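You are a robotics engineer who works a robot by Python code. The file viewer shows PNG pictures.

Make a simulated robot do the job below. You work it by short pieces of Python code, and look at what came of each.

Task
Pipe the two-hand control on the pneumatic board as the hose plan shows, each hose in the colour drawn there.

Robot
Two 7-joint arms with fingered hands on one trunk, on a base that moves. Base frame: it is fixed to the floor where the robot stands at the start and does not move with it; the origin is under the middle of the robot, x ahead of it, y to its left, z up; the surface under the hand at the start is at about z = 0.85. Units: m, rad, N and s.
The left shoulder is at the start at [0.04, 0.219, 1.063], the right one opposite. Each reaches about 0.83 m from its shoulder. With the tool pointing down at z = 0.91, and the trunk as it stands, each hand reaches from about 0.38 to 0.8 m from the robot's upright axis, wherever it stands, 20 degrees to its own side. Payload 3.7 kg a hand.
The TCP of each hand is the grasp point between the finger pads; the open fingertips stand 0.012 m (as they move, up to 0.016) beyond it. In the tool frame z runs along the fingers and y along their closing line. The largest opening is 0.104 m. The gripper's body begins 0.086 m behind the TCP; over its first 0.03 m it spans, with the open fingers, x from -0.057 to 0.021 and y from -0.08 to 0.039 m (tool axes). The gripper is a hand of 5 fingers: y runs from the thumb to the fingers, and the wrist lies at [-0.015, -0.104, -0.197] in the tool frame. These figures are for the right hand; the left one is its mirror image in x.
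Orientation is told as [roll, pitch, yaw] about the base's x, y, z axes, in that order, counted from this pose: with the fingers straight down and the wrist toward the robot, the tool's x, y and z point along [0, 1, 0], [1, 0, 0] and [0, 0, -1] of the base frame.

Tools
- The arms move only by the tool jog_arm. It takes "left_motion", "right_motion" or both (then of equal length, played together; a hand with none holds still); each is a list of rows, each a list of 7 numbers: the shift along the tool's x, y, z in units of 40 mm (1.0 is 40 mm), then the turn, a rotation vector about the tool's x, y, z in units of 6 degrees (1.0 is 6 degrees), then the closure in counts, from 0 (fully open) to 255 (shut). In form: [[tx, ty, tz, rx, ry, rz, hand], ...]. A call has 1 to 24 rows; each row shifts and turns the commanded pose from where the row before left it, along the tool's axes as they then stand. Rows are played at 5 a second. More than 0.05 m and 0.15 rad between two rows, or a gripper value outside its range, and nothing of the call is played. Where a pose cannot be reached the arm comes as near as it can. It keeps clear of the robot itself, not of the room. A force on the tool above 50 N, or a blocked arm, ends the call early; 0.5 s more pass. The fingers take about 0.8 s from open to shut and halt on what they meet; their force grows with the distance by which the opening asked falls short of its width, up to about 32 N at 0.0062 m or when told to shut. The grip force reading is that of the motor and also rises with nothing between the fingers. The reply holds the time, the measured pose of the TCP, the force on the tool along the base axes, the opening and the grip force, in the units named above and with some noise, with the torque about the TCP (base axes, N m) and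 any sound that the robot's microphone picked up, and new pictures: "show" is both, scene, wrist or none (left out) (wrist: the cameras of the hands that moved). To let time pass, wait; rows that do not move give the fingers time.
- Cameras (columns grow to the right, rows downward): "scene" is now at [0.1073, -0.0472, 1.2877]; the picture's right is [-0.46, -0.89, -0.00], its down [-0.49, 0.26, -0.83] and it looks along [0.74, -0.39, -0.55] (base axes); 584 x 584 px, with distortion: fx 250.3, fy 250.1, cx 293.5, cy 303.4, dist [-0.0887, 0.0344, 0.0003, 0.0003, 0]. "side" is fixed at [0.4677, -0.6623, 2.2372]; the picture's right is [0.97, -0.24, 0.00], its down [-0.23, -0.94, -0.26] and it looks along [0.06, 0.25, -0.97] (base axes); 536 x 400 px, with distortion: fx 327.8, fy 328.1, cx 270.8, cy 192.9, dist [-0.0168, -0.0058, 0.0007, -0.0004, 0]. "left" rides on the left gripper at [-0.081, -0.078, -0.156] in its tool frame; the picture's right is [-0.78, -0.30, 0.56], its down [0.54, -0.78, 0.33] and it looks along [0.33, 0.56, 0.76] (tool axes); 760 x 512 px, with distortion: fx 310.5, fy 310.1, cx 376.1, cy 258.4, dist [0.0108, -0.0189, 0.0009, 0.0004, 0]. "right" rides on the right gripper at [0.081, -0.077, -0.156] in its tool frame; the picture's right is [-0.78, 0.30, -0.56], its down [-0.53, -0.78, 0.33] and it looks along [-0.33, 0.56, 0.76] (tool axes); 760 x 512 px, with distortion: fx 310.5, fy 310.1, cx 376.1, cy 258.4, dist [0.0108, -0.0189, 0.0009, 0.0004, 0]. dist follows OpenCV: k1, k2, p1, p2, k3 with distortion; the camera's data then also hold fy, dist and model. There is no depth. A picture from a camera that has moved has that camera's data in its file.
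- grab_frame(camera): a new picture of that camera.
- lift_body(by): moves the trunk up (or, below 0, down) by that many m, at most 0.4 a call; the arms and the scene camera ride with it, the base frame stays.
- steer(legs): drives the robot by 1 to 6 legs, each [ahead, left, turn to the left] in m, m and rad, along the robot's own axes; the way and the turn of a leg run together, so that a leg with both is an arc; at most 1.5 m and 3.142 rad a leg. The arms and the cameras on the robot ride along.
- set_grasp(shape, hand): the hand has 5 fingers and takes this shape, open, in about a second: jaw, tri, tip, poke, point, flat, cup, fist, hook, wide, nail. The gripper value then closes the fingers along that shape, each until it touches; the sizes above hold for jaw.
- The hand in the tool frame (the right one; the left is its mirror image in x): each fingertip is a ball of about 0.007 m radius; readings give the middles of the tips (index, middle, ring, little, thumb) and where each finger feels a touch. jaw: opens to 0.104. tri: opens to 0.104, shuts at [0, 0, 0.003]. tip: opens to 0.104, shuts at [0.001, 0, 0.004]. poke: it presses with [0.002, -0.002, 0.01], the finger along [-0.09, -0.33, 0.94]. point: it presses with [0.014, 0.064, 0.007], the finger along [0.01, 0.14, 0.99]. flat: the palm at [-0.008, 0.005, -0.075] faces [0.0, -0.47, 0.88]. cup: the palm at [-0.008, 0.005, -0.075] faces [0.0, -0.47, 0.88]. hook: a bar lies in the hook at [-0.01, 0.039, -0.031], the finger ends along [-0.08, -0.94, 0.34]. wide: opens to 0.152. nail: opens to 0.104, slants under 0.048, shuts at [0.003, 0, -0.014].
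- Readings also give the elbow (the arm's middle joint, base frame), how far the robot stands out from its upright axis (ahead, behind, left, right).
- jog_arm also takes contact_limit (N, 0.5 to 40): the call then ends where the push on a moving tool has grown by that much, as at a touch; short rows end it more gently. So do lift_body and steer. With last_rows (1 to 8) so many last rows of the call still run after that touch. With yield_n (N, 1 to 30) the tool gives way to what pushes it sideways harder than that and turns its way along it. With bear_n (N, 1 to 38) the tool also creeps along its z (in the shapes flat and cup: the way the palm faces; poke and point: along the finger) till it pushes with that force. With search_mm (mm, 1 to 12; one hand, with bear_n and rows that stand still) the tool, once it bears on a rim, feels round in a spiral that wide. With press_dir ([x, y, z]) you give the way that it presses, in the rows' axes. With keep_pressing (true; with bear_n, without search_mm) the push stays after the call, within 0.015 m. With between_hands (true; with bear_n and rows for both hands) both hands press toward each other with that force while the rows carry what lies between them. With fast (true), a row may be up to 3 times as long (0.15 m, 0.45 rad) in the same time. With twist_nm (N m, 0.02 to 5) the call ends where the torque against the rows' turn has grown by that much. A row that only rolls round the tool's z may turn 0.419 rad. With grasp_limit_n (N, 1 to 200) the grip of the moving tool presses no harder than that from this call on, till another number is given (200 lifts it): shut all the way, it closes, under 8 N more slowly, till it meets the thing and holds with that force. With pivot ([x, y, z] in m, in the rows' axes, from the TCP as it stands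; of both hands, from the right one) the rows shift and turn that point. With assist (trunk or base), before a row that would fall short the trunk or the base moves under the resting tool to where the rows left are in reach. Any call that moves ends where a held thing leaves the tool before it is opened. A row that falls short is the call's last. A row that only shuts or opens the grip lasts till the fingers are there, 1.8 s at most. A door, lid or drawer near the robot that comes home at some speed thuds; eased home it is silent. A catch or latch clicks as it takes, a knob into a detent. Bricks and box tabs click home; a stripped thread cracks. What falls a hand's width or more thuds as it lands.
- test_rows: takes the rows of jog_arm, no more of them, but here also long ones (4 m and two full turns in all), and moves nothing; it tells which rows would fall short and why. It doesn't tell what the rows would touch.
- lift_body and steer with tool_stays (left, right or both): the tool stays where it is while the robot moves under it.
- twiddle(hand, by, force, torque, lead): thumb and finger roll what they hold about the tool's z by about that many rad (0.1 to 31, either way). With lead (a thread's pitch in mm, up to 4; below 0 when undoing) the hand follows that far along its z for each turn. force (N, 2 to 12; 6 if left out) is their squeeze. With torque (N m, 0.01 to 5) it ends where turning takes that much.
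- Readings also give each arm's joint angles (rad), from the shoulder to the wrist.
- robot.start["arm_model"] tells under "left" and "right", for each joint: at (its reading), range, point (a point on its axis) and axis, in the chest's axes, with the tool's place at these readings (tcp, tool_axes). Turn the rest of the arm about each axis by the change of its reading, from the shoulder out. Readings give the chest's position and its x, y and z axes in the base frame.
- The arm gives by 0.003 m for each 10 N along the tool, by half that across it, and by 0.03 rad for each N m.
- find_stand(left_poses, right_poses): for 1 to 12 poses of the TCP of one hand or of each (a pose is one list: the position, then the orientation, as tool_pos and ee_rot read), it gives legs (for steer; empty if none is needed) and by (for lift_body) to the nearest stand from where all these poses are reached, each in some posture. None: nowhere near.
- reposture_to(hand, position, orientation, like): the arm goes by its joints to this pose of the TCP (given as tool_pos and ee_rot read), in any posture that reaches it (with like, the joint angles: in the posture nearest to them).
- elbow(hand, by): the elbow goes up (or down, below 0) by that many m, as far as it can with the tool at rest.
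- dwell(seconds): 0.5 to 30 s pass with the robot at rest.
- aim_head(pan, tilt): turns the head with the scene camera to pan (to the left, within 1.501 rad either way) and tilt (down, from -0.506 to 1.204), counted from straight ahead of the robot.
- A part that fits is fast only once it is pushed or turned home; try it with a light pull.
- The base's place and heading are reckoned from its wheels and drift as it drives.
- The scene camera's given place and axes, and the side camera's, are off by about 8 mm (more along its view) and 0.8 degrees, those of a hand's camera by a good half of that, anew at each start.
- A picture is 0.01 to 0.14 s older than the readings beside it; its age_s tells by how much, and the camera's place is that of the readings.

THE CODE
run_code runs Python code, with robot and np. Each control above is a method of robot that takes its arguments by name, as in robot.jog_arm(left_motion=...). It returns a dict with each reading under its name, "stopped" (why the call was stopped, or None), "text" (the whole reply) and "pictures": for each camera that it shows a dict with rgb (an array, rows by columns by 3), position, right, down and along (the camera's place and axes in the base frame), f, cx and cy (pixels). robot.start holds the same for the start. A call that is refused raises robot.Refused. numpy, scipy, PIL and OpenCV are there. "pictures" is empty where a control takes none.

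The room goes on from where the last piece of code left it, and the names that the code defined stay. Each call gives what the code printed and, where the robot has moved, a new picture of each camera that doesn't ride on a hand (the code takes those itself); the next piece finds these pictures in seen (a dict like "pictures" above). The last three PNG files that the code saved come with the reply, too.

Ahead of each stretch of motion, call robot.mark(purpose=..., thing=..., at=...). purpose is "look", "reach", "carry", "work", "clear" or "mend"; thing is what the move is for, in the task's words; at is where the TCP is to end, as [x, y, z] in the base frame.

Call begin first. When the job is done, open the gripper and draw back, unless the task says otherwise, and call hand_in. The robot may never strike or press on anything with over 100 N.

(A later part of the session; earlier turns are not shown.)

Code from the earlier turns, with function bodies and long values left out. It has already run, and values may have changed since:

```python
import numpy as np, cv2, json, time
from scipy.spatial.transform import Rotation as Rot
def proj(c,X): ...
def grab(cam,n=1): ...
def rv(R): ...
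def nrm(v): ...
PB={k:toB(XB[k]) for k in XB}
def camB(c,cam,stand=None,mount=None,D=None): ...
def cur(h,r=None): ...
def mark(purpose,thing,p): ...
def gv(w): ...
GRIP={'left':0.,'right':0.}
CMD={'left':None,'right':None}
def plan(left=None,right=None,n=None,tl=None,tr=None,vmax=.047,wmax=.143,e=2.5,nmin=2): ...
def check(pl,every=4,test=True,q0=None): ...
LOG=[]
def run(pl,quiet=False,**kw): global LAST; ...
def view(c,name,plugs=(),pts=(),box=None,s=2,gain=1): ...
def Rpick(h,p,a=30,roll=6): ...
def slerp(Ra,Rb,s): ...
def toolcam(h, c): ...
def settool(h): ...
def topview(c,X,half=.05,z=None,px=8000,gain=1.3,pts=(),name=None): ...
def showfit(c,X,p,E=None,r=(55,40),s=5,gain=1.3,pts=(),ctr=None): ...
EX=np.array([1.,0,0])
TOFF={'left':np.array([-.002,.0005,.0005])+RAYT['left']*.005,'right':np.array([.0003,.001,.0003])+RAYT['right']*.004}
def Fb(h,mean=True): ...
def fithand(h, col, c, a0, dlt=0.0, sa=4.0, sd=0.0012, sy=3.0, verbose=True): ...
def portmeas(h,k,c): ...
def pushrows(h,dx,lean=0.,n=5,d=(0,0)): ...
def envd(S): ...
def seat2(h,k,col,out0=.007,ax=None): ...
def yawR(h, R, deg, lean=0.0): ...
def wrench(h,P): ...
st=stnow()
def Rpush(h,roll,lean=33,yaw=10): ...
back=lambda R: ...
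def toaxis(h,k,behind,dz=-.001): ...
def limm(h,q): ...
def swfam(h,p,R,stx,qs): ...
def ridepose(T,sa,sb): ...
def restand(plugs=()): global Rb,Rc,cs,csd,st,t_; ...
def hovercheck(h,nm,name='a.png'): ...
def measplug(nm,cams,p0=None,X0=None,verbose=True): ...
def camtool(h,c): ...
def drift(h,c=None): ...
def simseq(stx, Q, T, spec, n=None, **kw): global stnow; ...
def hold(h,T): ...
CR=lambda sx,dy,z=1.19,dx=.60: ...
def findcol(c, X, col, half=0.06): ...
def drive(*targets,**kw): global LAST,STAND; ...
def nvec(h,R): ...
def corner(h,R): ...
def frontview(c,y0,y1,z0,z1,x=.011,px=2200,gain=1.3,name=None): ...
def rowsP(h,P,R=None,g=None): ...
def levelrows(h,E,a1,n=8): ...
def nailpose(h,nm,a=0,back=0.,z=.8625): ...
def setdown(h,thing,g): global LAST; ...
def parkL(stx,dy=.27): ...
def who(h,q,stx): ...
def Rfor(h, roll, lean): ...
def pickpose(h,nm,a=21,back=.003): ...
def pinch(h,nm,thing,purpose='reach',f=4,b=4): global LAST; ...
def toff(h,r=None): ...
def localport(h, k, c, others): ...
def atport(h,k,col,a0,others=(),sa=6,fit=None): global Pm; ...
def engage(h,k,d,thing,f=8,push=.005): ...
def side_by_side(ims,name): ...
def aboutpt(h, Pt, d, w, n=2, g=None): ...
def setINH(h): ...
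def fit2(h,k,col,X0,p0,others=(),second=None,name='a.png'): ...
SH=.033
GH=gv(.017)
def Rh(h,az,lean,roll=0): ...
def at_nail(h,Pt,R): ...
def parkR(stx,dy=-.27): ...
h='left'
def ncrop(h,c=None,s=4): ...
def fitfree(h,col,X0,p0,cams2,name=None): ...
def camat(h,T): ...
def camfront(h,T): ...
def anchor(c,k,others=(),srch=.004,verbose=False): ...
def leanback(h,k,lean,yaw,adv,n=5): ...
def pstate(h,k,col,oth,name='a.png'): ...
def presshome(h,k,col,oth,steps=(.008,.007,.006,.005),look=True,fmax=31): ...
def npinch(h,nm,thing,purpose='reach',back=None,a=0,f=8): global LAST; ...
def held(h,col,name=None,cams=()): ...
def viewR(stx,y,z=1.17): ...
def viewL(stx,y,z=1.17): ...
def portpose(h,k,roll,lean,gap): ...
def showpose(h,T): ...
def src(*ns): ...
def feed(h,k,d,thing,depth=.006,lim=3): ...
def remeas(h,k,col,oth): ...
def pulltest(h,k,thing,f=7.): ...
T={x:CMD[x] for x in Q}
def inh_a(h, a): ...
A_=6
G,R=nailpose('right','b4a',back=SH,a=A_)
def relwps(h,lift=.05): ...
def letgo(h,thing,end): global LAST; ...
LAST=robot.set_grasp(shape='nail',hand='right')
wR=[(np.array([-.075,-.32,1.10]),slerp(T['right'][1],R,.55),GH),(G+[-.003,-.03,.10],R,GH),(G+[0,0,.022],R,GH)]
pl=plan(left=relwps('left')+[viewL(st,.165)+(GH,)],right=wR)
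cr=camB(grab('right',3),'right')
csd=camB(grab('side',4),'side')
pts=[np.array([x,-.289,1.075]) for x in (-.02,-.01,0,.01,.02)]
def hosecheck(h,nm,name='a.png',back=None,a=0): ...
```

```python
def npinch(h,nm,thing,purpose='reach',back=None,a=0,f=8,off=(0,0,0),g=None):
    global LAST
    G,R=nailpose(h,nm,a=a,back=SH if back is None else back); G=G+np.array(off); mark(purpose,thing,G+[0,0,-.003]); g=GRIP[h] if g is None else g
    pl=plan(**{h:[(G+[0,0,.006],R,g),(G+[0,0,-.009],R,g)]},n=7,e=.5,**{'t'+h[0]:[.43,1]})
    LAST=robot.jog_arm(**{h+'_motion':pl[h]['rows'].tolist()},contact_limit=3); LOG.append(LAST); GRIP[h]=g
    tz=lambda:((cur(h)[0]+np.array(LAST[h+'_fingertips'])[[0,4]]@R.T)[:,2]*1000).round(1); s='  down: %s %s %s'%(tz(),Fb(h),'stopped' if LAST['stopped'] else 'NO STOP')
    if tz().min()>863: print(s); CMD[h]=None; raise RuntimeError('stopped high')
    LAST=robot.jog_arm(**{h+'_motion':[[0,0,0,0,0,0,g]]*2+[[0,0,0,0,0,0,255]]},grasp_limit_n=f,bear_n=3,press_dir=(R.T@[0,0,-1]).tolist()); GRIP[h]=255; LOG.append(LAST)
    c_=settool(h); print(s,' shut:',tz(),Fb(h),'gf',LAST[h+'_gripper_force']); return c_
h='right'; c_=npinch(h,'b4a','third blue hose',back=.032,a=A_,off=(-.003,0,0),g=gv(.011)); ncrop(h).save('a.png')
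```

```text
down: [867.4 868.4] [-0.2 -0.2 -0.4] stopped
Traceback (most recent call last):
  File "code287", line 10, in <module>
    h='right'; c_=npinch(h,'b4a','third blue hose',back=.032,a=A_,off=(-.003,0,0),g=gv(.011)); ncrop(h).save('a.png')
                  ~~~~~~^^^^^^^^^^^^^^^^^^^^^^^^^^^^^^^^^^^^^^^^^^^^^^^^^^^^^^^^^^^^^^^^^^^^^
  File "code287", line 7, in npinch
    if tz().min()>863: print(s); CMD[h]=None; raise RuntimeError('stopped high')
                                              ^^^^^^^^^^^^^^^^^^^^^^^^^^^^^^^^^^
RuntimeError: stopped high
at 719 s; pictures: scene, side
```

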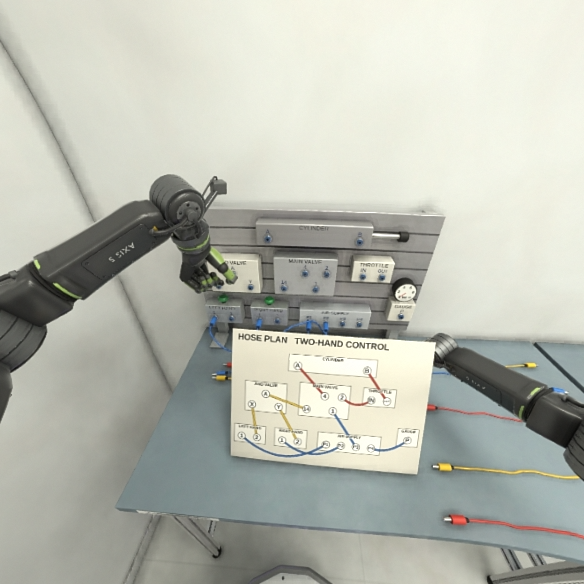

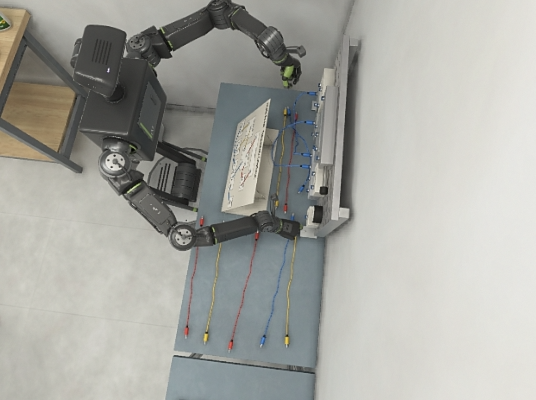

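```python
print(LAST['text']); c=camB(grab('right',3),'right'); view(c,'a.png',box=(240,200,480,400),s=4,gain=1.5); view(camB(grab('left',3),'left'),'b.png',box=(620,400,760,512),s=6,gain=1.5)
```

```text
t: 718.5
left_tool_pos: [0.7273, -0.0264, 1.1691]
left_ee_rot: [-0.378, 0.434, 0.665]
left_contact_force: [-0.7, 0.6, -0.6]
left_torque: [0.0, 0.0, 0.01]
left_grip_width: 0.0186
left_gripper_force: 0.2
left_shape: nail
left_fingertips: [[-0.0032, 0.0151, -0.0139], [0.0092, -0.004, -0.0467], [0.0251, -0.0069, -0.0551], [0.0359, -0.0076, -0.0616], [-0.0033, -0.0167, -0.0143]]
left_joint angles: [1.665, 0.642, -1.253, 1.461, -1.855, 1.714, -1.152]
left_elbow: [0.5388, 0.2809, 1.2679]
right_tool_pos: [0.6099, -0.4827, 0.8536]
right_ee_rot: [0.1, -0.002, -0.473]
right_contact_force: [-0.3, -0.1, -0.4]
right_torque: [0.01, -0.01, -0.02]
right_grip_width: 0.0116
right_gripper_force: 0.0
right_shape: nail
right_fingertips: [[0.0026, 0.0124, -0.0136], [-0.0095, -0.0039, -0.0473], [-0.0258, -0.0075, -0.055], [-0.0368, -0.0083, -0.0619], [0.0015, -0.0137, -0.0147]]
right_joint angles: [1.147, 0.71, -1.438, 1.121, -2.162, 0.714, -2.382]
right_elbow: [0.2155, -0.4557, 1.1338]
right joints allow a turn about the tool's z of: [1.396, -0.175]
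trunk travel left (down, up): [-0.474, -0.002]
robot x, y, heading: [0.1129, 0.0228, -0.371]
stands out: [0.705, 0.284, 0.469, 0.477]
chest position: [0.1169, 0.0211, 1.2352]
chest axes: [[0.9308, -0.3655, -0.0039], [0.3655, 0.9308, 0.0005], [0.0034, -0.0018, 1.0]]
head pan, tilt: [0.052, 0.618]
stopped in row 5 (right hand): the force on the tool changed by as much as was asked; the commanded pose now lies on the row's line, as far along as the tool got
at 719 s; pictures: a.png, b.png
```

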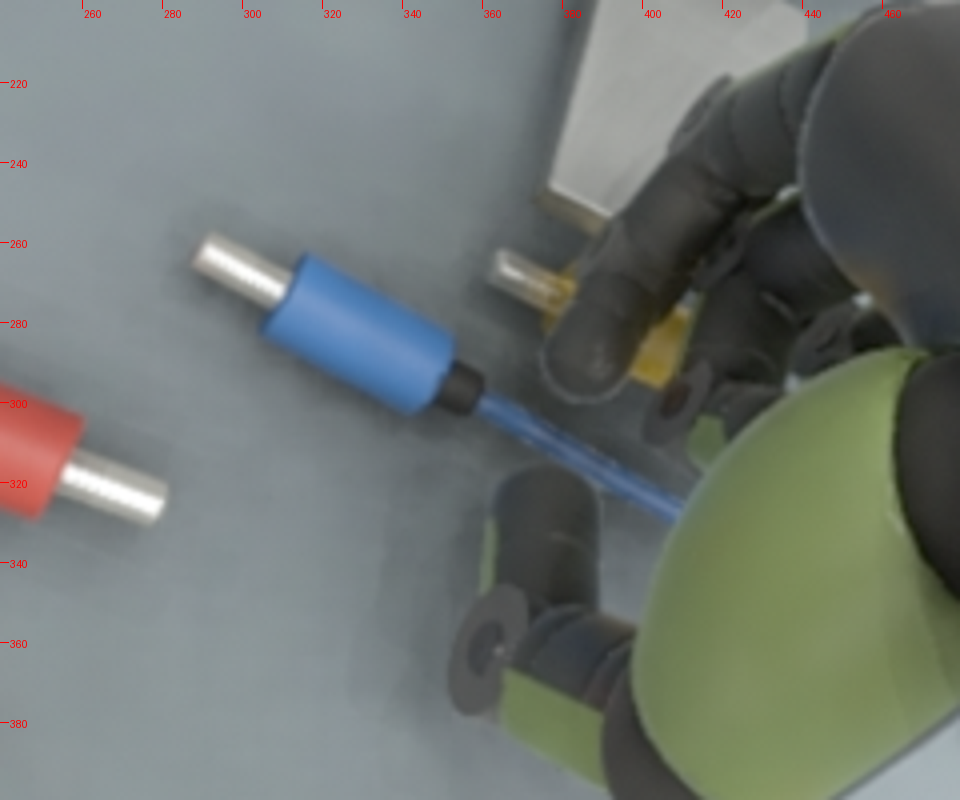

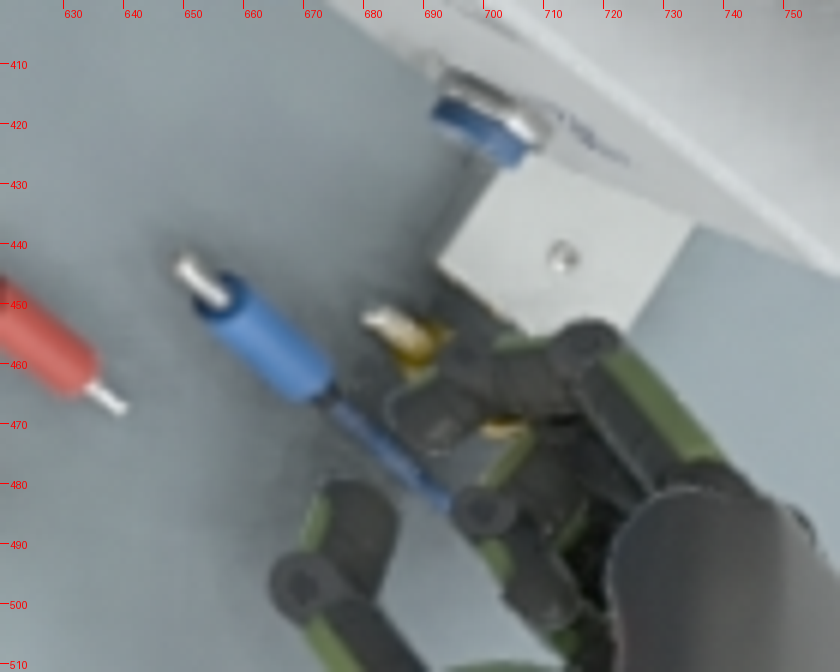

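```python
c0_=settool('right'); c=camB(c0_,'right'); p_,R_=CMD['right']; ft=p_+(np.array(LAST['right_fingertips'])[[0,4]]+TOFF['right']*.7)@R_.T; print(ft*1000)
measplug('b4a',[c]); topview(c,PB['b4a']+[0,-.02,0],.04,z=.856,px=9000,pts=ft,gain=1.5,name='a.png')
```

```text
[[ -28.637 -306.515  866.162]
 [ -54.74  -305.312  867.069]]
b4a [ -36.  -273.1  857. ] az 84.7 moved 0.5
at 719 s; pictures: a.png
```

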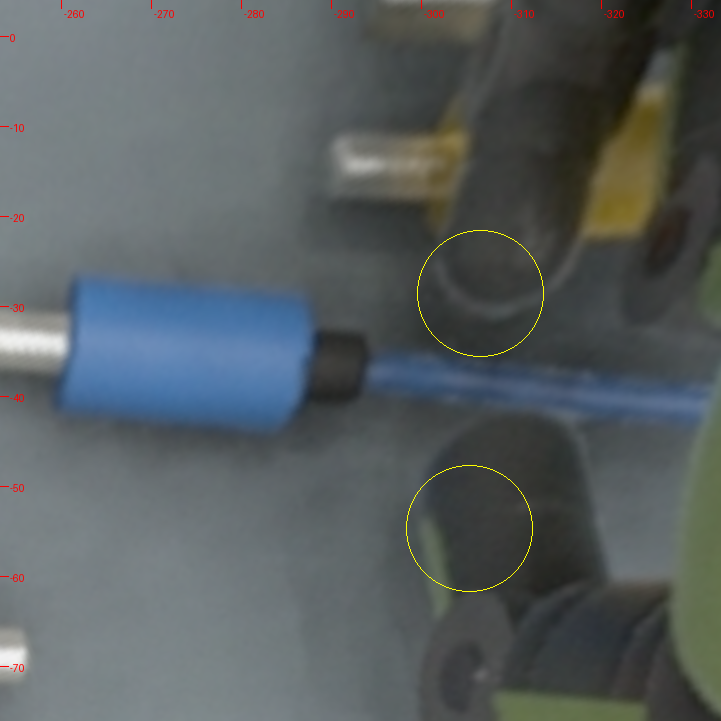

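```python
h='right'; p_,R_=CMD[h]; mark('mend','third blue hose, move it away from the yellow plug',p_+[-.024,-.046,-.008])
pl=plan(right=[(p_+[-.002,-.012,.004],R_,GRIP[h]),(p_+[-.003,-.042,.003],R_,GRIP[h]),(p_+[-.003,-.046,-.014],R_,GRIP[h])],n=8,e=.5,tr=[.2,.5,1])
run(pl,contact_limit=3); c=camB(settool(h),h); p_,R_=CMD[h]; ft=p_+(np.array(LAST['right_fingertips'])[[0,4]]+TOFF['right']*.7)@R_.T; print(ft*1000)
view(c,'a.png',box=(200,180,480,400),s=3,gain=1.5)
```

```text
! right joints allow a turn about the tool's z of: [1.396, -0.175]
r p [ -45.4 -353.3  842.9] F [ 0.5 -0.2  2.3] T [ 0.03 -0.06 -0.02] w 0.0116 gf 0 q [ 1.12  0.75 -1.43  1.04 -2.04  0.64 -2.55] sw 90 dev [ 0.4 -1.5  2. ] 0.2deg
[[ -31.404 -352.762  854.767]
 [ -57.507 -351.519  855.594]]
at 722 s; pictures: scene, side, a.png
```

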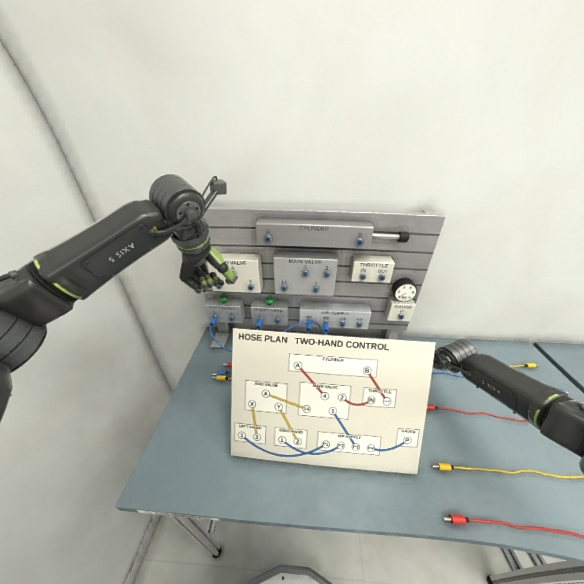

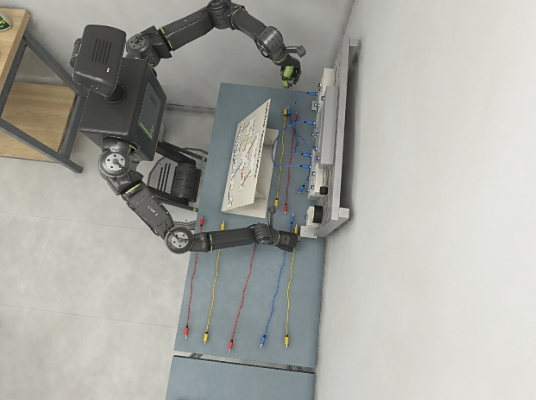

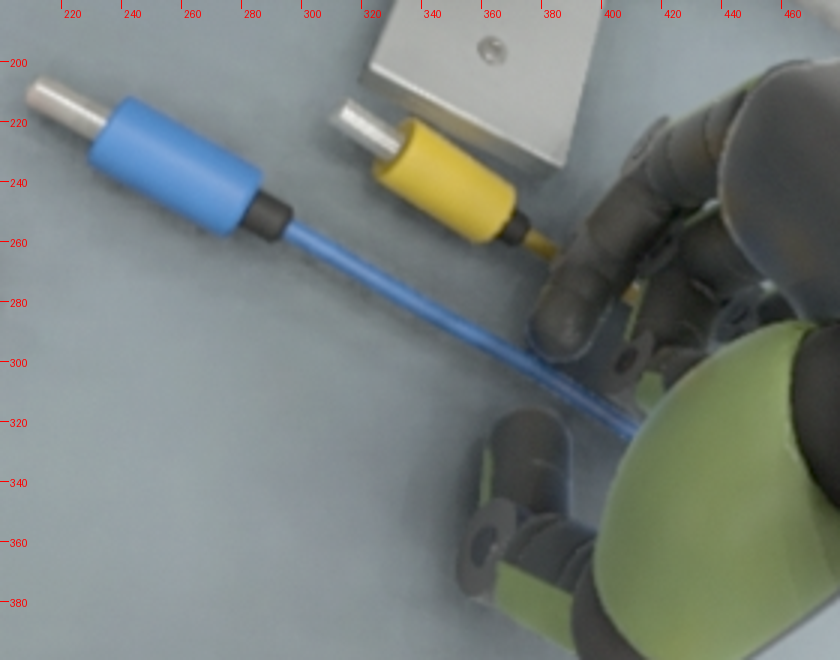

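```python
mark('mend','third blue hose, move it away from the yellow plug',p_+[-.023,.03,0])
P_=[p_+np.array(v) for v in ([-.005,0,.0008],[-.011,.001,.001],[-.017,.005,.001],[-.021,.013,.001],[-.023,.022,.001],[-.023,.030,.001])]
run(rowsP(h,P_),contact_limit=5); hosecheck(h,'b4a',a=A_)
```

```text
! right joints allow a turn about the tool's z of: [1.571, -0.175]
r p [ -68.8 -322.2  842.4] F [-0.6 -0.6  2.7] T [ 0.03 -0.04 -0.04] w 0.0109 gf 0 q [ 1.1   0.79 -1.44  1.22 -2.2   0.7  -2.34] sw 90 dev [-0.3 -0.3 -2.1] 0.6deg
b4a [ -18.7 -258.4  857. ] az 86.2 moved 22.7
  to go [47.9 32.2  4.7] turn 1.7
at 724 s; pictures: scene, side, a.png
```

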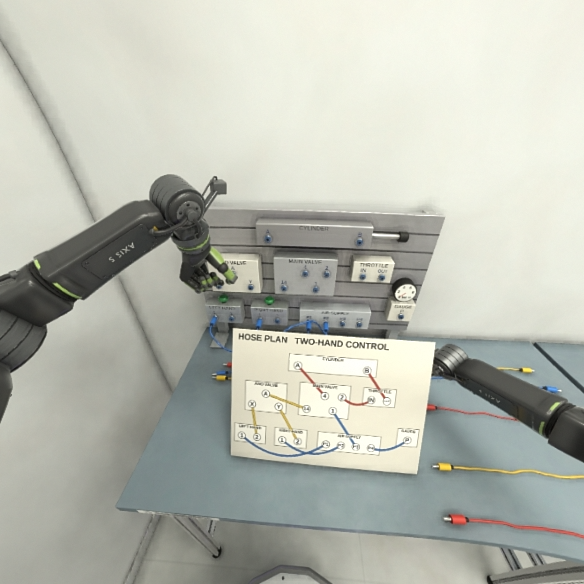

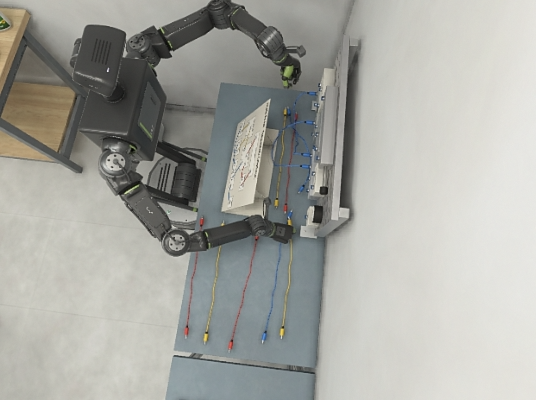

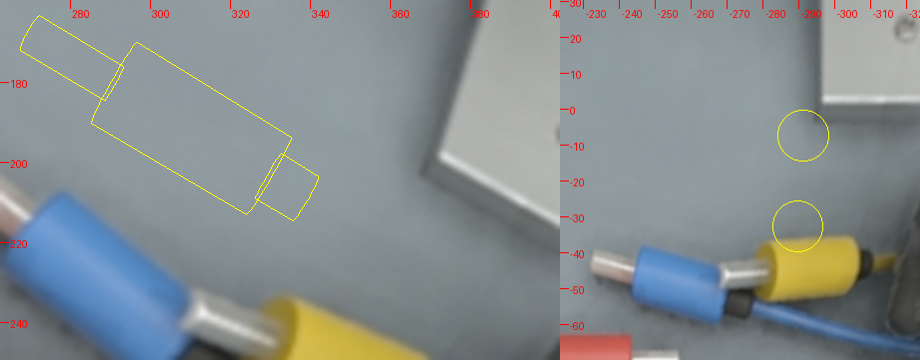

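```python
c=camB(grab('right',3),'right'); view(c,'a.png',box=(160,140,480,400),s=3,gain=1.5); cl=camB(grab('left',4),'left'); view(cl,'b.png',box=(590,400,760,512),s=6,gain=1.5)
p_,R_=CMD[h]; ft=p_+(np.array(LAST['right_fingertips'])[[0,4]]+TOFF['right']*.7)@R_.T; print(ft*1000)
topview(c,np.array([-.055,-.29,0]),.07,z=.856,px=6000,pts=ft,gain=1.5,name='c.png')
```

```text
[[ -55.327 -323.717  854.224]
 [ -80.521 -321.408  855.245]]
at 724 s; pictures: a.png, b.png, c.png
```

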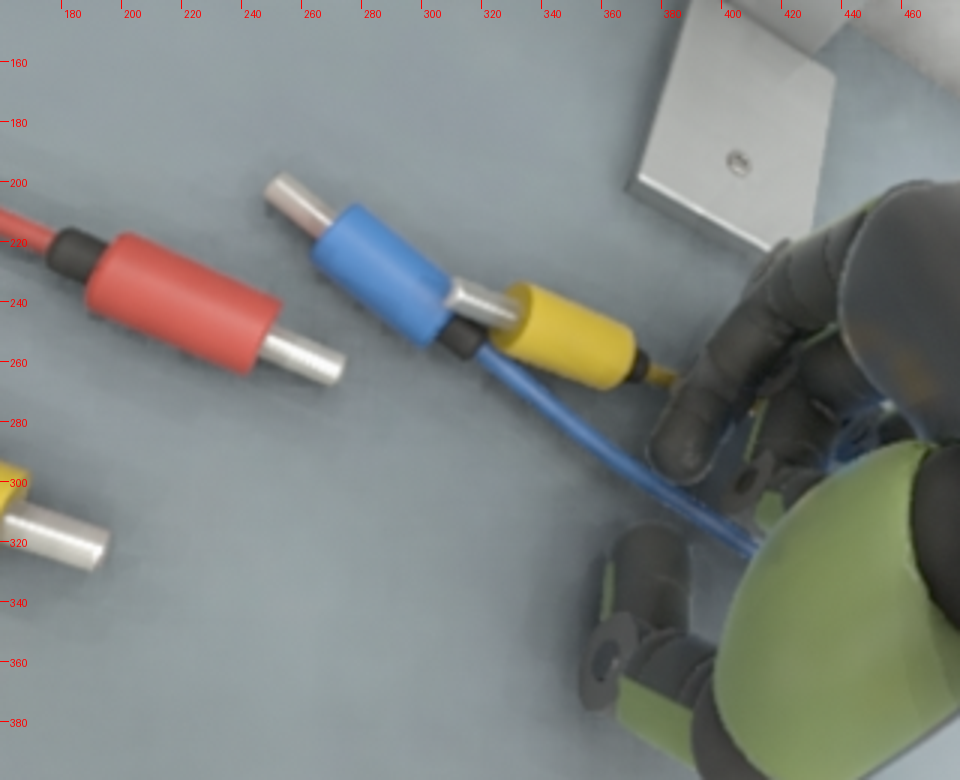

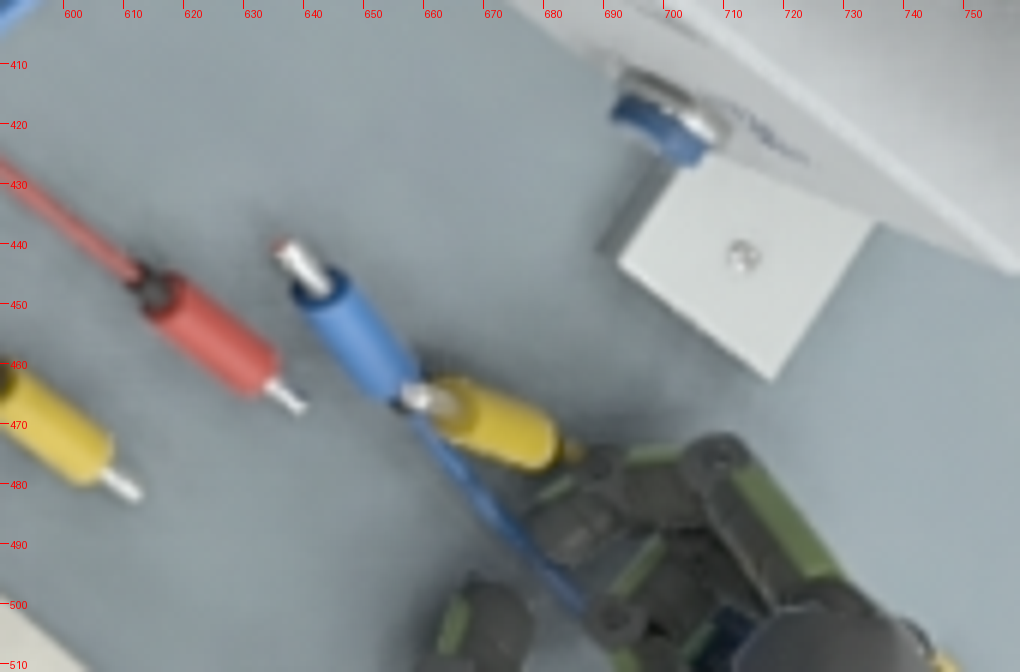

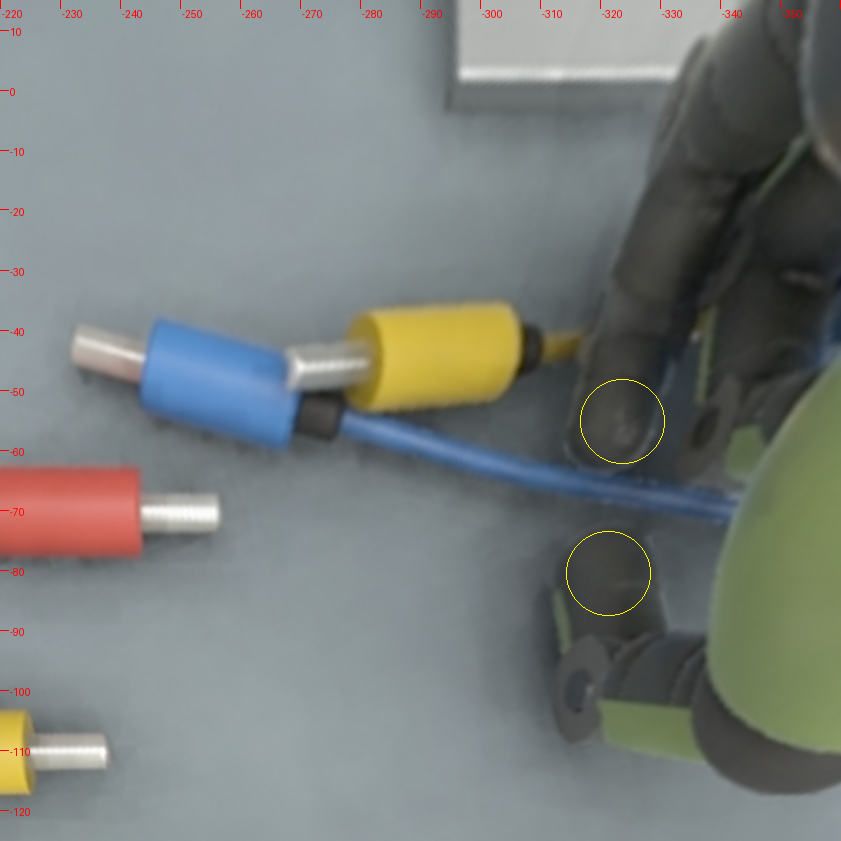

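```python
p_,R_=CMD[h]; mark('mend','third blue hose, move it away from the yellow plug',p_+[-.045,-.075,0]); g=GRIP[h]
LAST=robot.jog_arm(right_motion=[[0,0,0,0,0,0,255]],grasp_limit_n=8,bear_n=2,press_dir=(R_.T@[0,0,-1]).tolist()); GRIP[h]=255; settool(h); p_,R_=CMD[h]
R2_=Rot.from_rotvec([0,0,np.radians(8)]).as_matrix()@R_
pl=plan(right=[(p_+[-.002,0,.009],R_,255),(p_+[-.022,-.025,.014],slerp(R_,R2_,.4),255),(p_+[-.04,-.07,.012],R2_,255),(p_+[-.042,-.075,.004],R2_,255)],n=9); check(pl,0,test=False); run(pl)
c=camB(grab('right',3),'right'); view(c,'a.png',box=(100,100,480,400),s=2.5,gain=1.5)
```

```text
rows 9
right card 0.013 gus 0.038 board 0.049 table -0.015 wall 0.145 other 0.318 chest 0.181 -err -0.000 lim 0.223
  ! right joints allow a turn about the tool's z of: [2.094, 0.0]
r p [-112.5 -396.2  847.2] F [ 0.  -0.3  0.7] T [ 0.03 -0.01  0.01] w 0.0000 gf 8 q [ 1.07  1.   -1.44  1.28 -1.88  0.58 -2.78] sw 95 dev [ 0.9  0.5 -0.2] 0.3deg
at 728 s; pictures: scene, side, a.png
```

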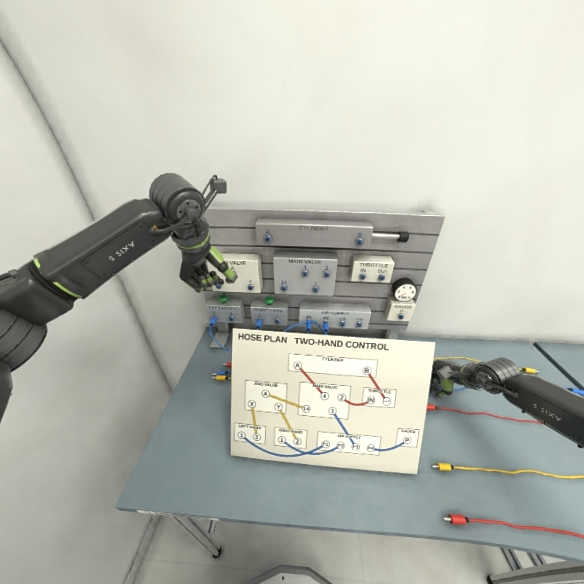

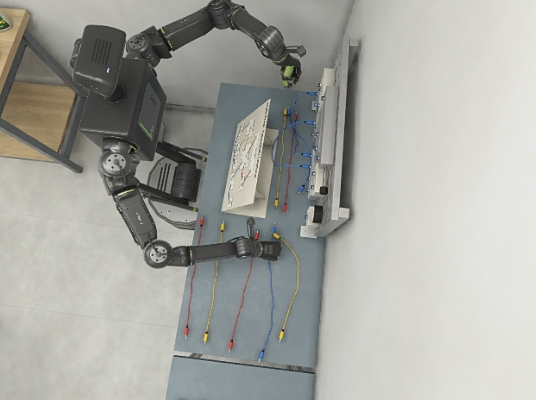

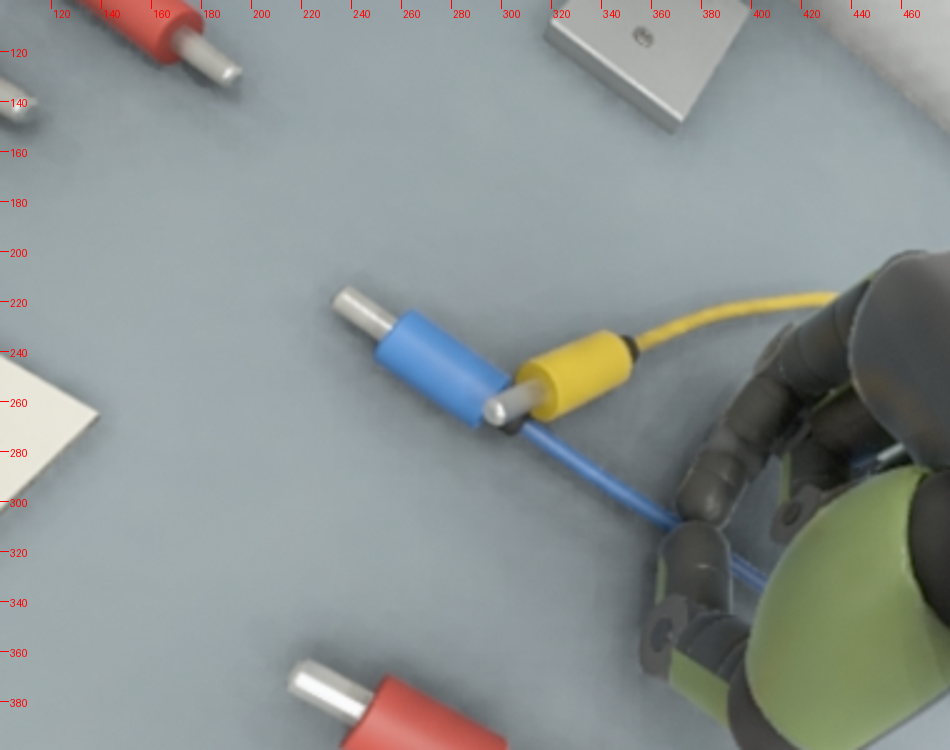

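```python
p_,R_=CMD[h]; mark('mend','third blue hose, free it from the yellow plug',p_+[0,.01,.055])
pl=plan(right=[(p_+[-.004,.004,.025],R_,255),(p_+[-.004,.012,.055],R_,255)],n=6); check(pl,0,test=False); run(pl)
c=camB(grab('right',3),'right'); view(c,'a.png',box=(100,100,560,400),s=2,gain=1.5)
```

```text
rows 6
right card 0.018 gus 0.096 board 0.099 table -0.011 wall 0.186 other 0.318 chest 0.203 -err -0.000 lim 0.230
  ! right joints allow a turn about the tool's z of: [2.269, 0.0]
r p [-115.5 -384.6  900.4] F [ 0.6 -0.9 -0.6] T [-0.03 -0.01 -0.02] w 0.0000 gf 8 q [ 1.15  1.07 -1.41  1.42 -1.92  0.71 -2.69] sw 92 dev [ 1.8  0.1 -2. ] 0.3deg
at 730 s; pictures: scene, side, a.png
```

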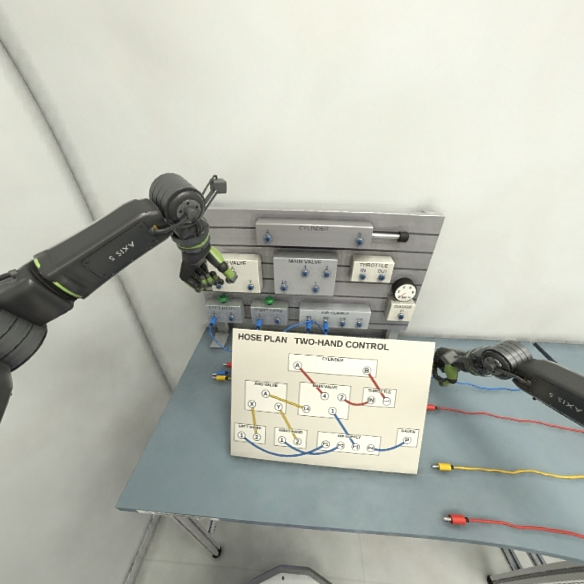

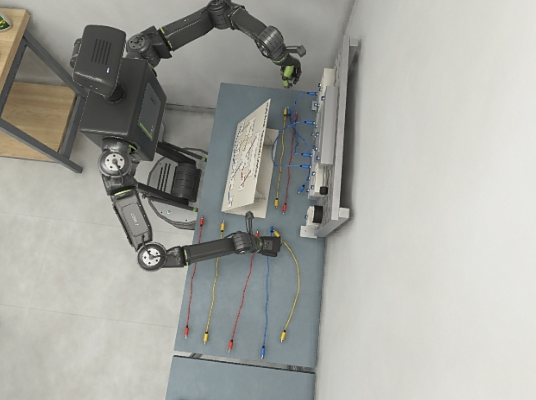

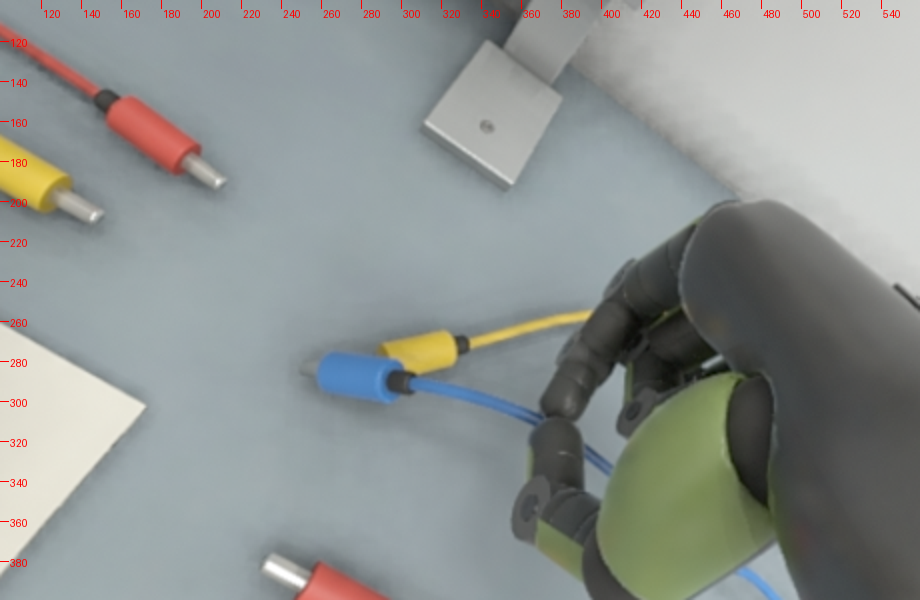

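```python
cl=camB(grab('left',4),'left'); csd=camB(grab('side',4),'side'); c=camB(grab('right',4),'right')
X=np.array([-.105,-.34,.86])
ims=[]
for cc,r in ((c,60),(cl,30),(csd,18)):
    u=proj(cc,X)[0].round(); print(u); ims.append(view(cc,None,box=(u[0]-r,u[1]-r,u[0]+r,u[1]+r),s=480/2/r,gain=1.4))
side_by_side(ims,'a.png')
```

```text
[296. 285.]
[675. 527.]
[274. 232.]
at 730 s; pictures: a.png
```

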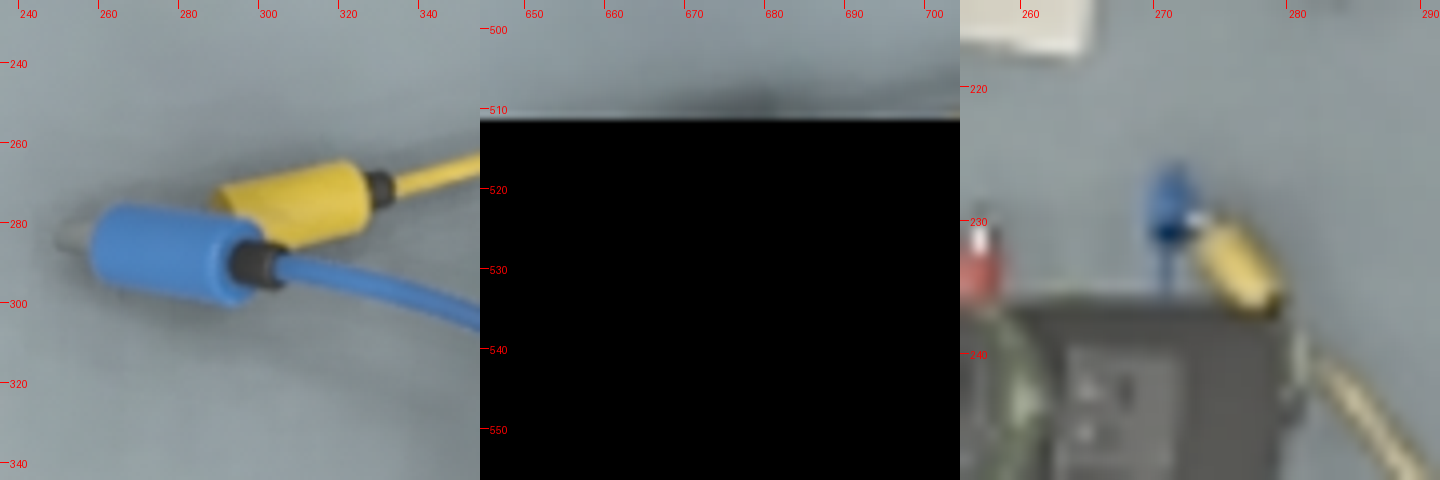

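```python
p_,R_=CMD[h]; Rn=Rpick(h,np.array([0.05,1.,0])/np.hypot(.05,1),A_,0)
E_=np.array([-.049,-.356,.856]); mark('mend','third blue hose, lay it down clear of the yellow plug',E_)
pl=plan(right=[(p_+[.004,.006,.028],R_,255),(np.array([-.075,-.345,.932]),slerp(R_,Rn,.7),255),(np.array([-.05,-.328,.915]),Rn,255),(np.array([-.049,-.338,.885]),Rn,255),(E_,Rn,255)],n=12); check(pl,0,test=False); run(pl)
c=camB(grab('right',3),'right'); view(c,'a.png',box=(100,100,560,400),s=2,gain=1.5)
```

```text
rows 12
right card -0.003 gus 0.070 board 0.018 table -0.006 wall 0.122 other 0.318 chest 0.179 -err -0.000 lim 0.312
  ! right joints allow a turn about the tool's z of: [1.396, 0.0]
r p [ -46.4 -356.1  854.4] F [ 0.1 -0.3 -0.2] T [ 0.   -0.01  0.01] w 0.0000 gf 8 q [ 1.13  0.77 -1.4   1.04 -1.96  0.65 -2.67] sw 89 dev [ 2.6 -0.1 -1.6] 0.3deg
at 734 s; pictures: scene, side, a.png
```

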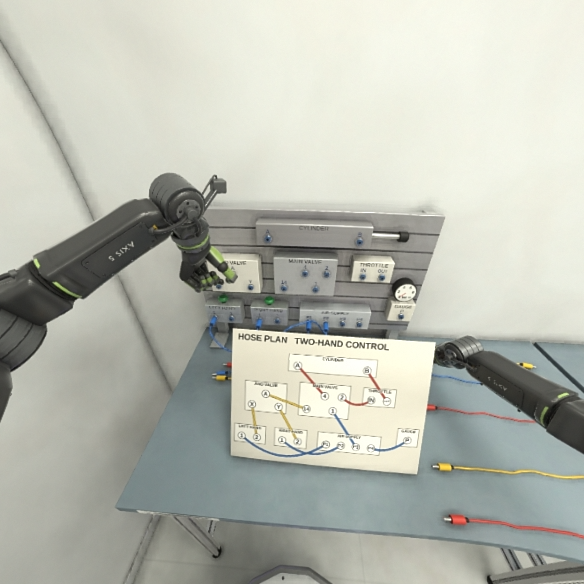

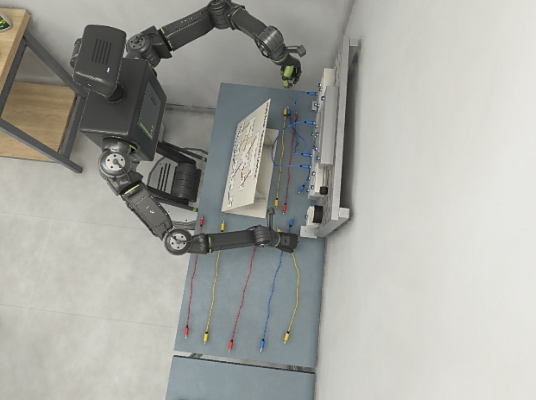

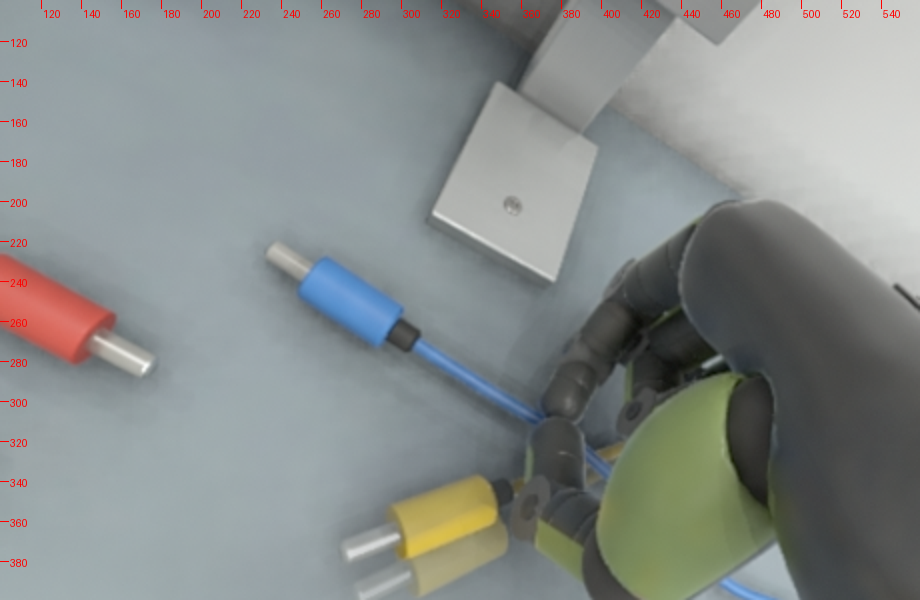

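```python
import io, contextlib, re
def chk(pl,minc=.004,q0=None,quiet=False):
    f=io.StringIO()
    with contextlib.redirect_stdout(f): Qn=check(pl,0,test=False,q0=q0)
    s=f.getvalue()
    if not quiet: print(s,end='')
    ok=True
    for l in s.split('\n'):
        m=dict((a,float(b)) for a,b in re.findall(r'([a-z\-]+) (-?\d+\.\d+)',l))
        if 'card' in m and (m['card']<minc or m['gus']<minc or m['board']<-.002 or m['other']<.01 or m['-err']<-.004 or m['wall']<.01): ok=False
    return ok
def go(pl,minc=.004,**kw):
    if not chk(pl,minc): raise RuntimeError('path not clear - not run')
    return run(pl,**kw)
def cardpic(name='b.png'):
    c=camB(grab('scene',2),'scene'); view(c,name,pts=[PB[x] for x in ('cBL','cBR','cTL','cTR')],box=(200,300,470,490),s=4)
c=camB(grab('right',3),'right'); view(c,'a.png',box=(100,100,560,440),s=2,gain=1.5); cardpic()
```

```text
at 734 s; pictures: a.png, b.png
```

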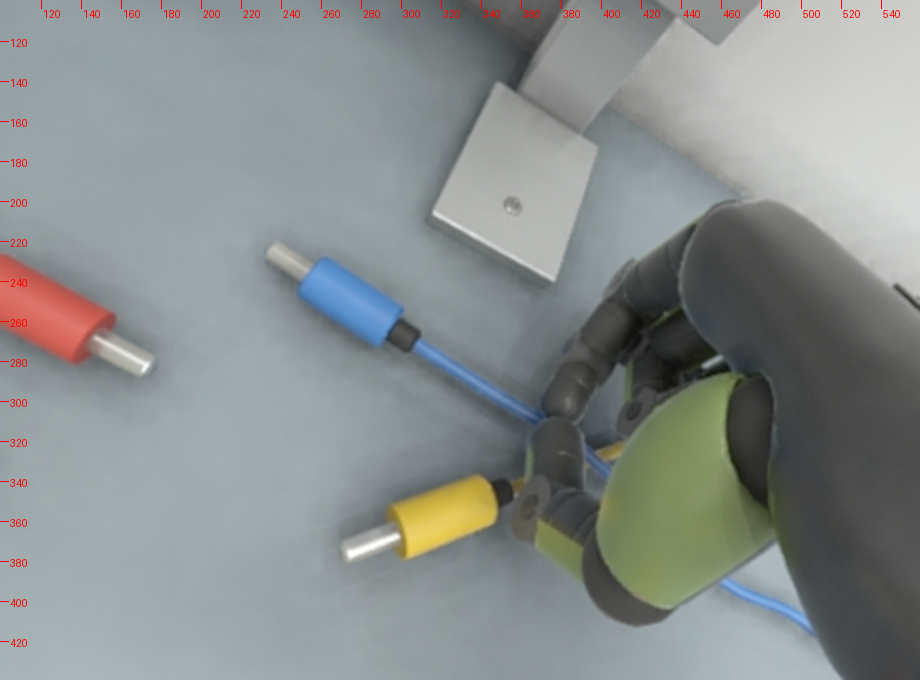

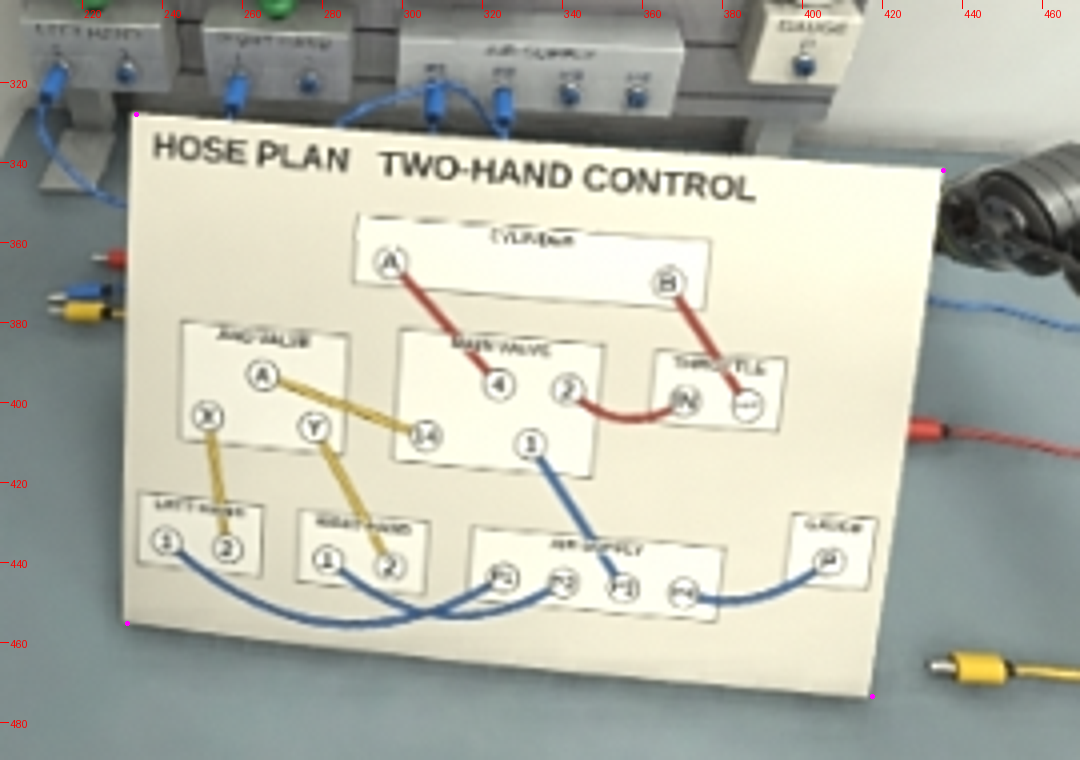

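```python
c=camB(settool(h),h); X,p=measplug('b4a',[c],X0=findcol(c,np.array([-.04,-.285,.857]),'b')[0],p0=nrm([.1,1,0])); measplug('y3a',[c],X0=findcol(c,np.array([-.09,-.345,.857]),'y')[0],p0=nrm([-.7,.7,0]))
G,R=nailpose(h,'b4a',back=SH,a=A_); print(G); p_,R_=CMD[h]; g=gv(.014)
mark('reach','third blue hose',G+[0,0,.014])
pl=rowsP(h,[p_,p_+[0,.002,.005],(p_+G)/2+[0,0,.012],G+[0,-.004,.015],G+[0,0,.014]],[R_,R_,slerp(R_,R,.5),R,R],g=[g]*5); go(pl); GRIP[h]=g
hosecheck(h,'b4a',a=A_)
```

```text
b4a [ -39.2 -286.9  857. ] az 82.5 moved 0.4
y3a [ -82.2 -332.3  856.8] az 130.5 moved 1.9
[-0.044 -0.319  0.848]
rows 5
right card 0.022 gus 0.064 board 0.017 table -0.008 wall 0.117 other 0.318 chest 0.174 -err -0.000 lim 0.337
  ! right joints allow a turn about the tool's z of: [1.396, -0.175]
r p [ -43.6 -317.1  861. ] F [ 0.7 -0.4  0.2] T [-0.01  0.01  0.01] w 0.0142 gf 0 q [ 1.15  0.73 -1.42  1.13 -2.16  0.74 -2.36] sw 88 dev [ 0.6  1.8 -0.7] 0.5deg
b4a [ -36.1 -287.5  857. ] az 83.1 moved 3.1
  to go [  3.1  -1.9 -14.8] turn 0.7
at 736 s; pictures: scene, side, a.png
```

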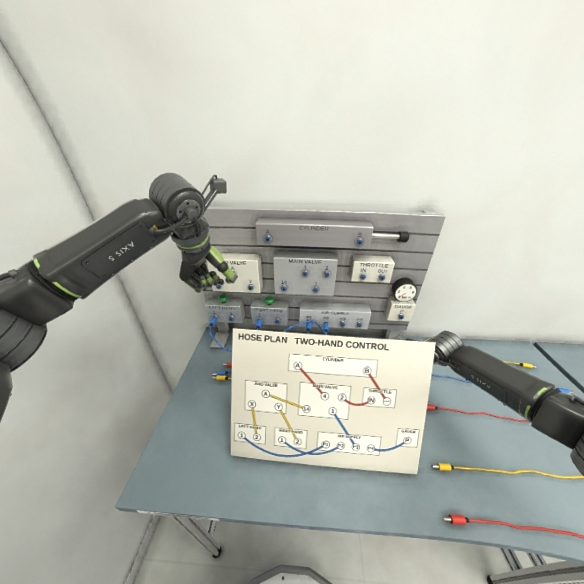

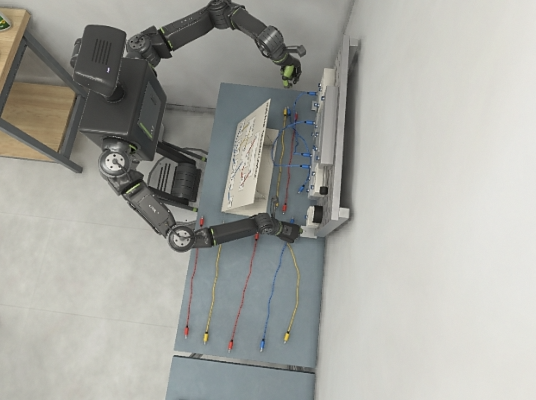

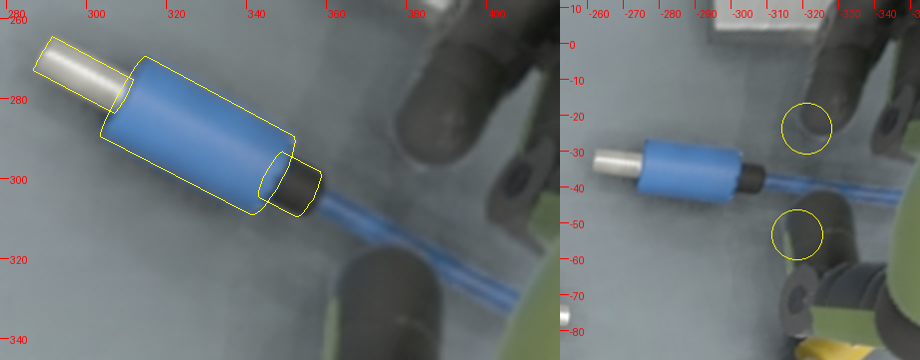

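```python
c_=npinch(h,'b4a','third blue hose',back=.032,a=A_,off=(0.0005,0,0),g=gv(.0105)); view(c_,'a.png',box=(240,220,440,380),s=4,gain=1.5)
```

```text
down: [856.5 857.4] [ 0.1  1.1 -0.3] stopped  shut: [856.4 857.4] [ 0.1 -0.2  1.5] gf 7.4
at 740 s; pictures: scene, side, a.png
```

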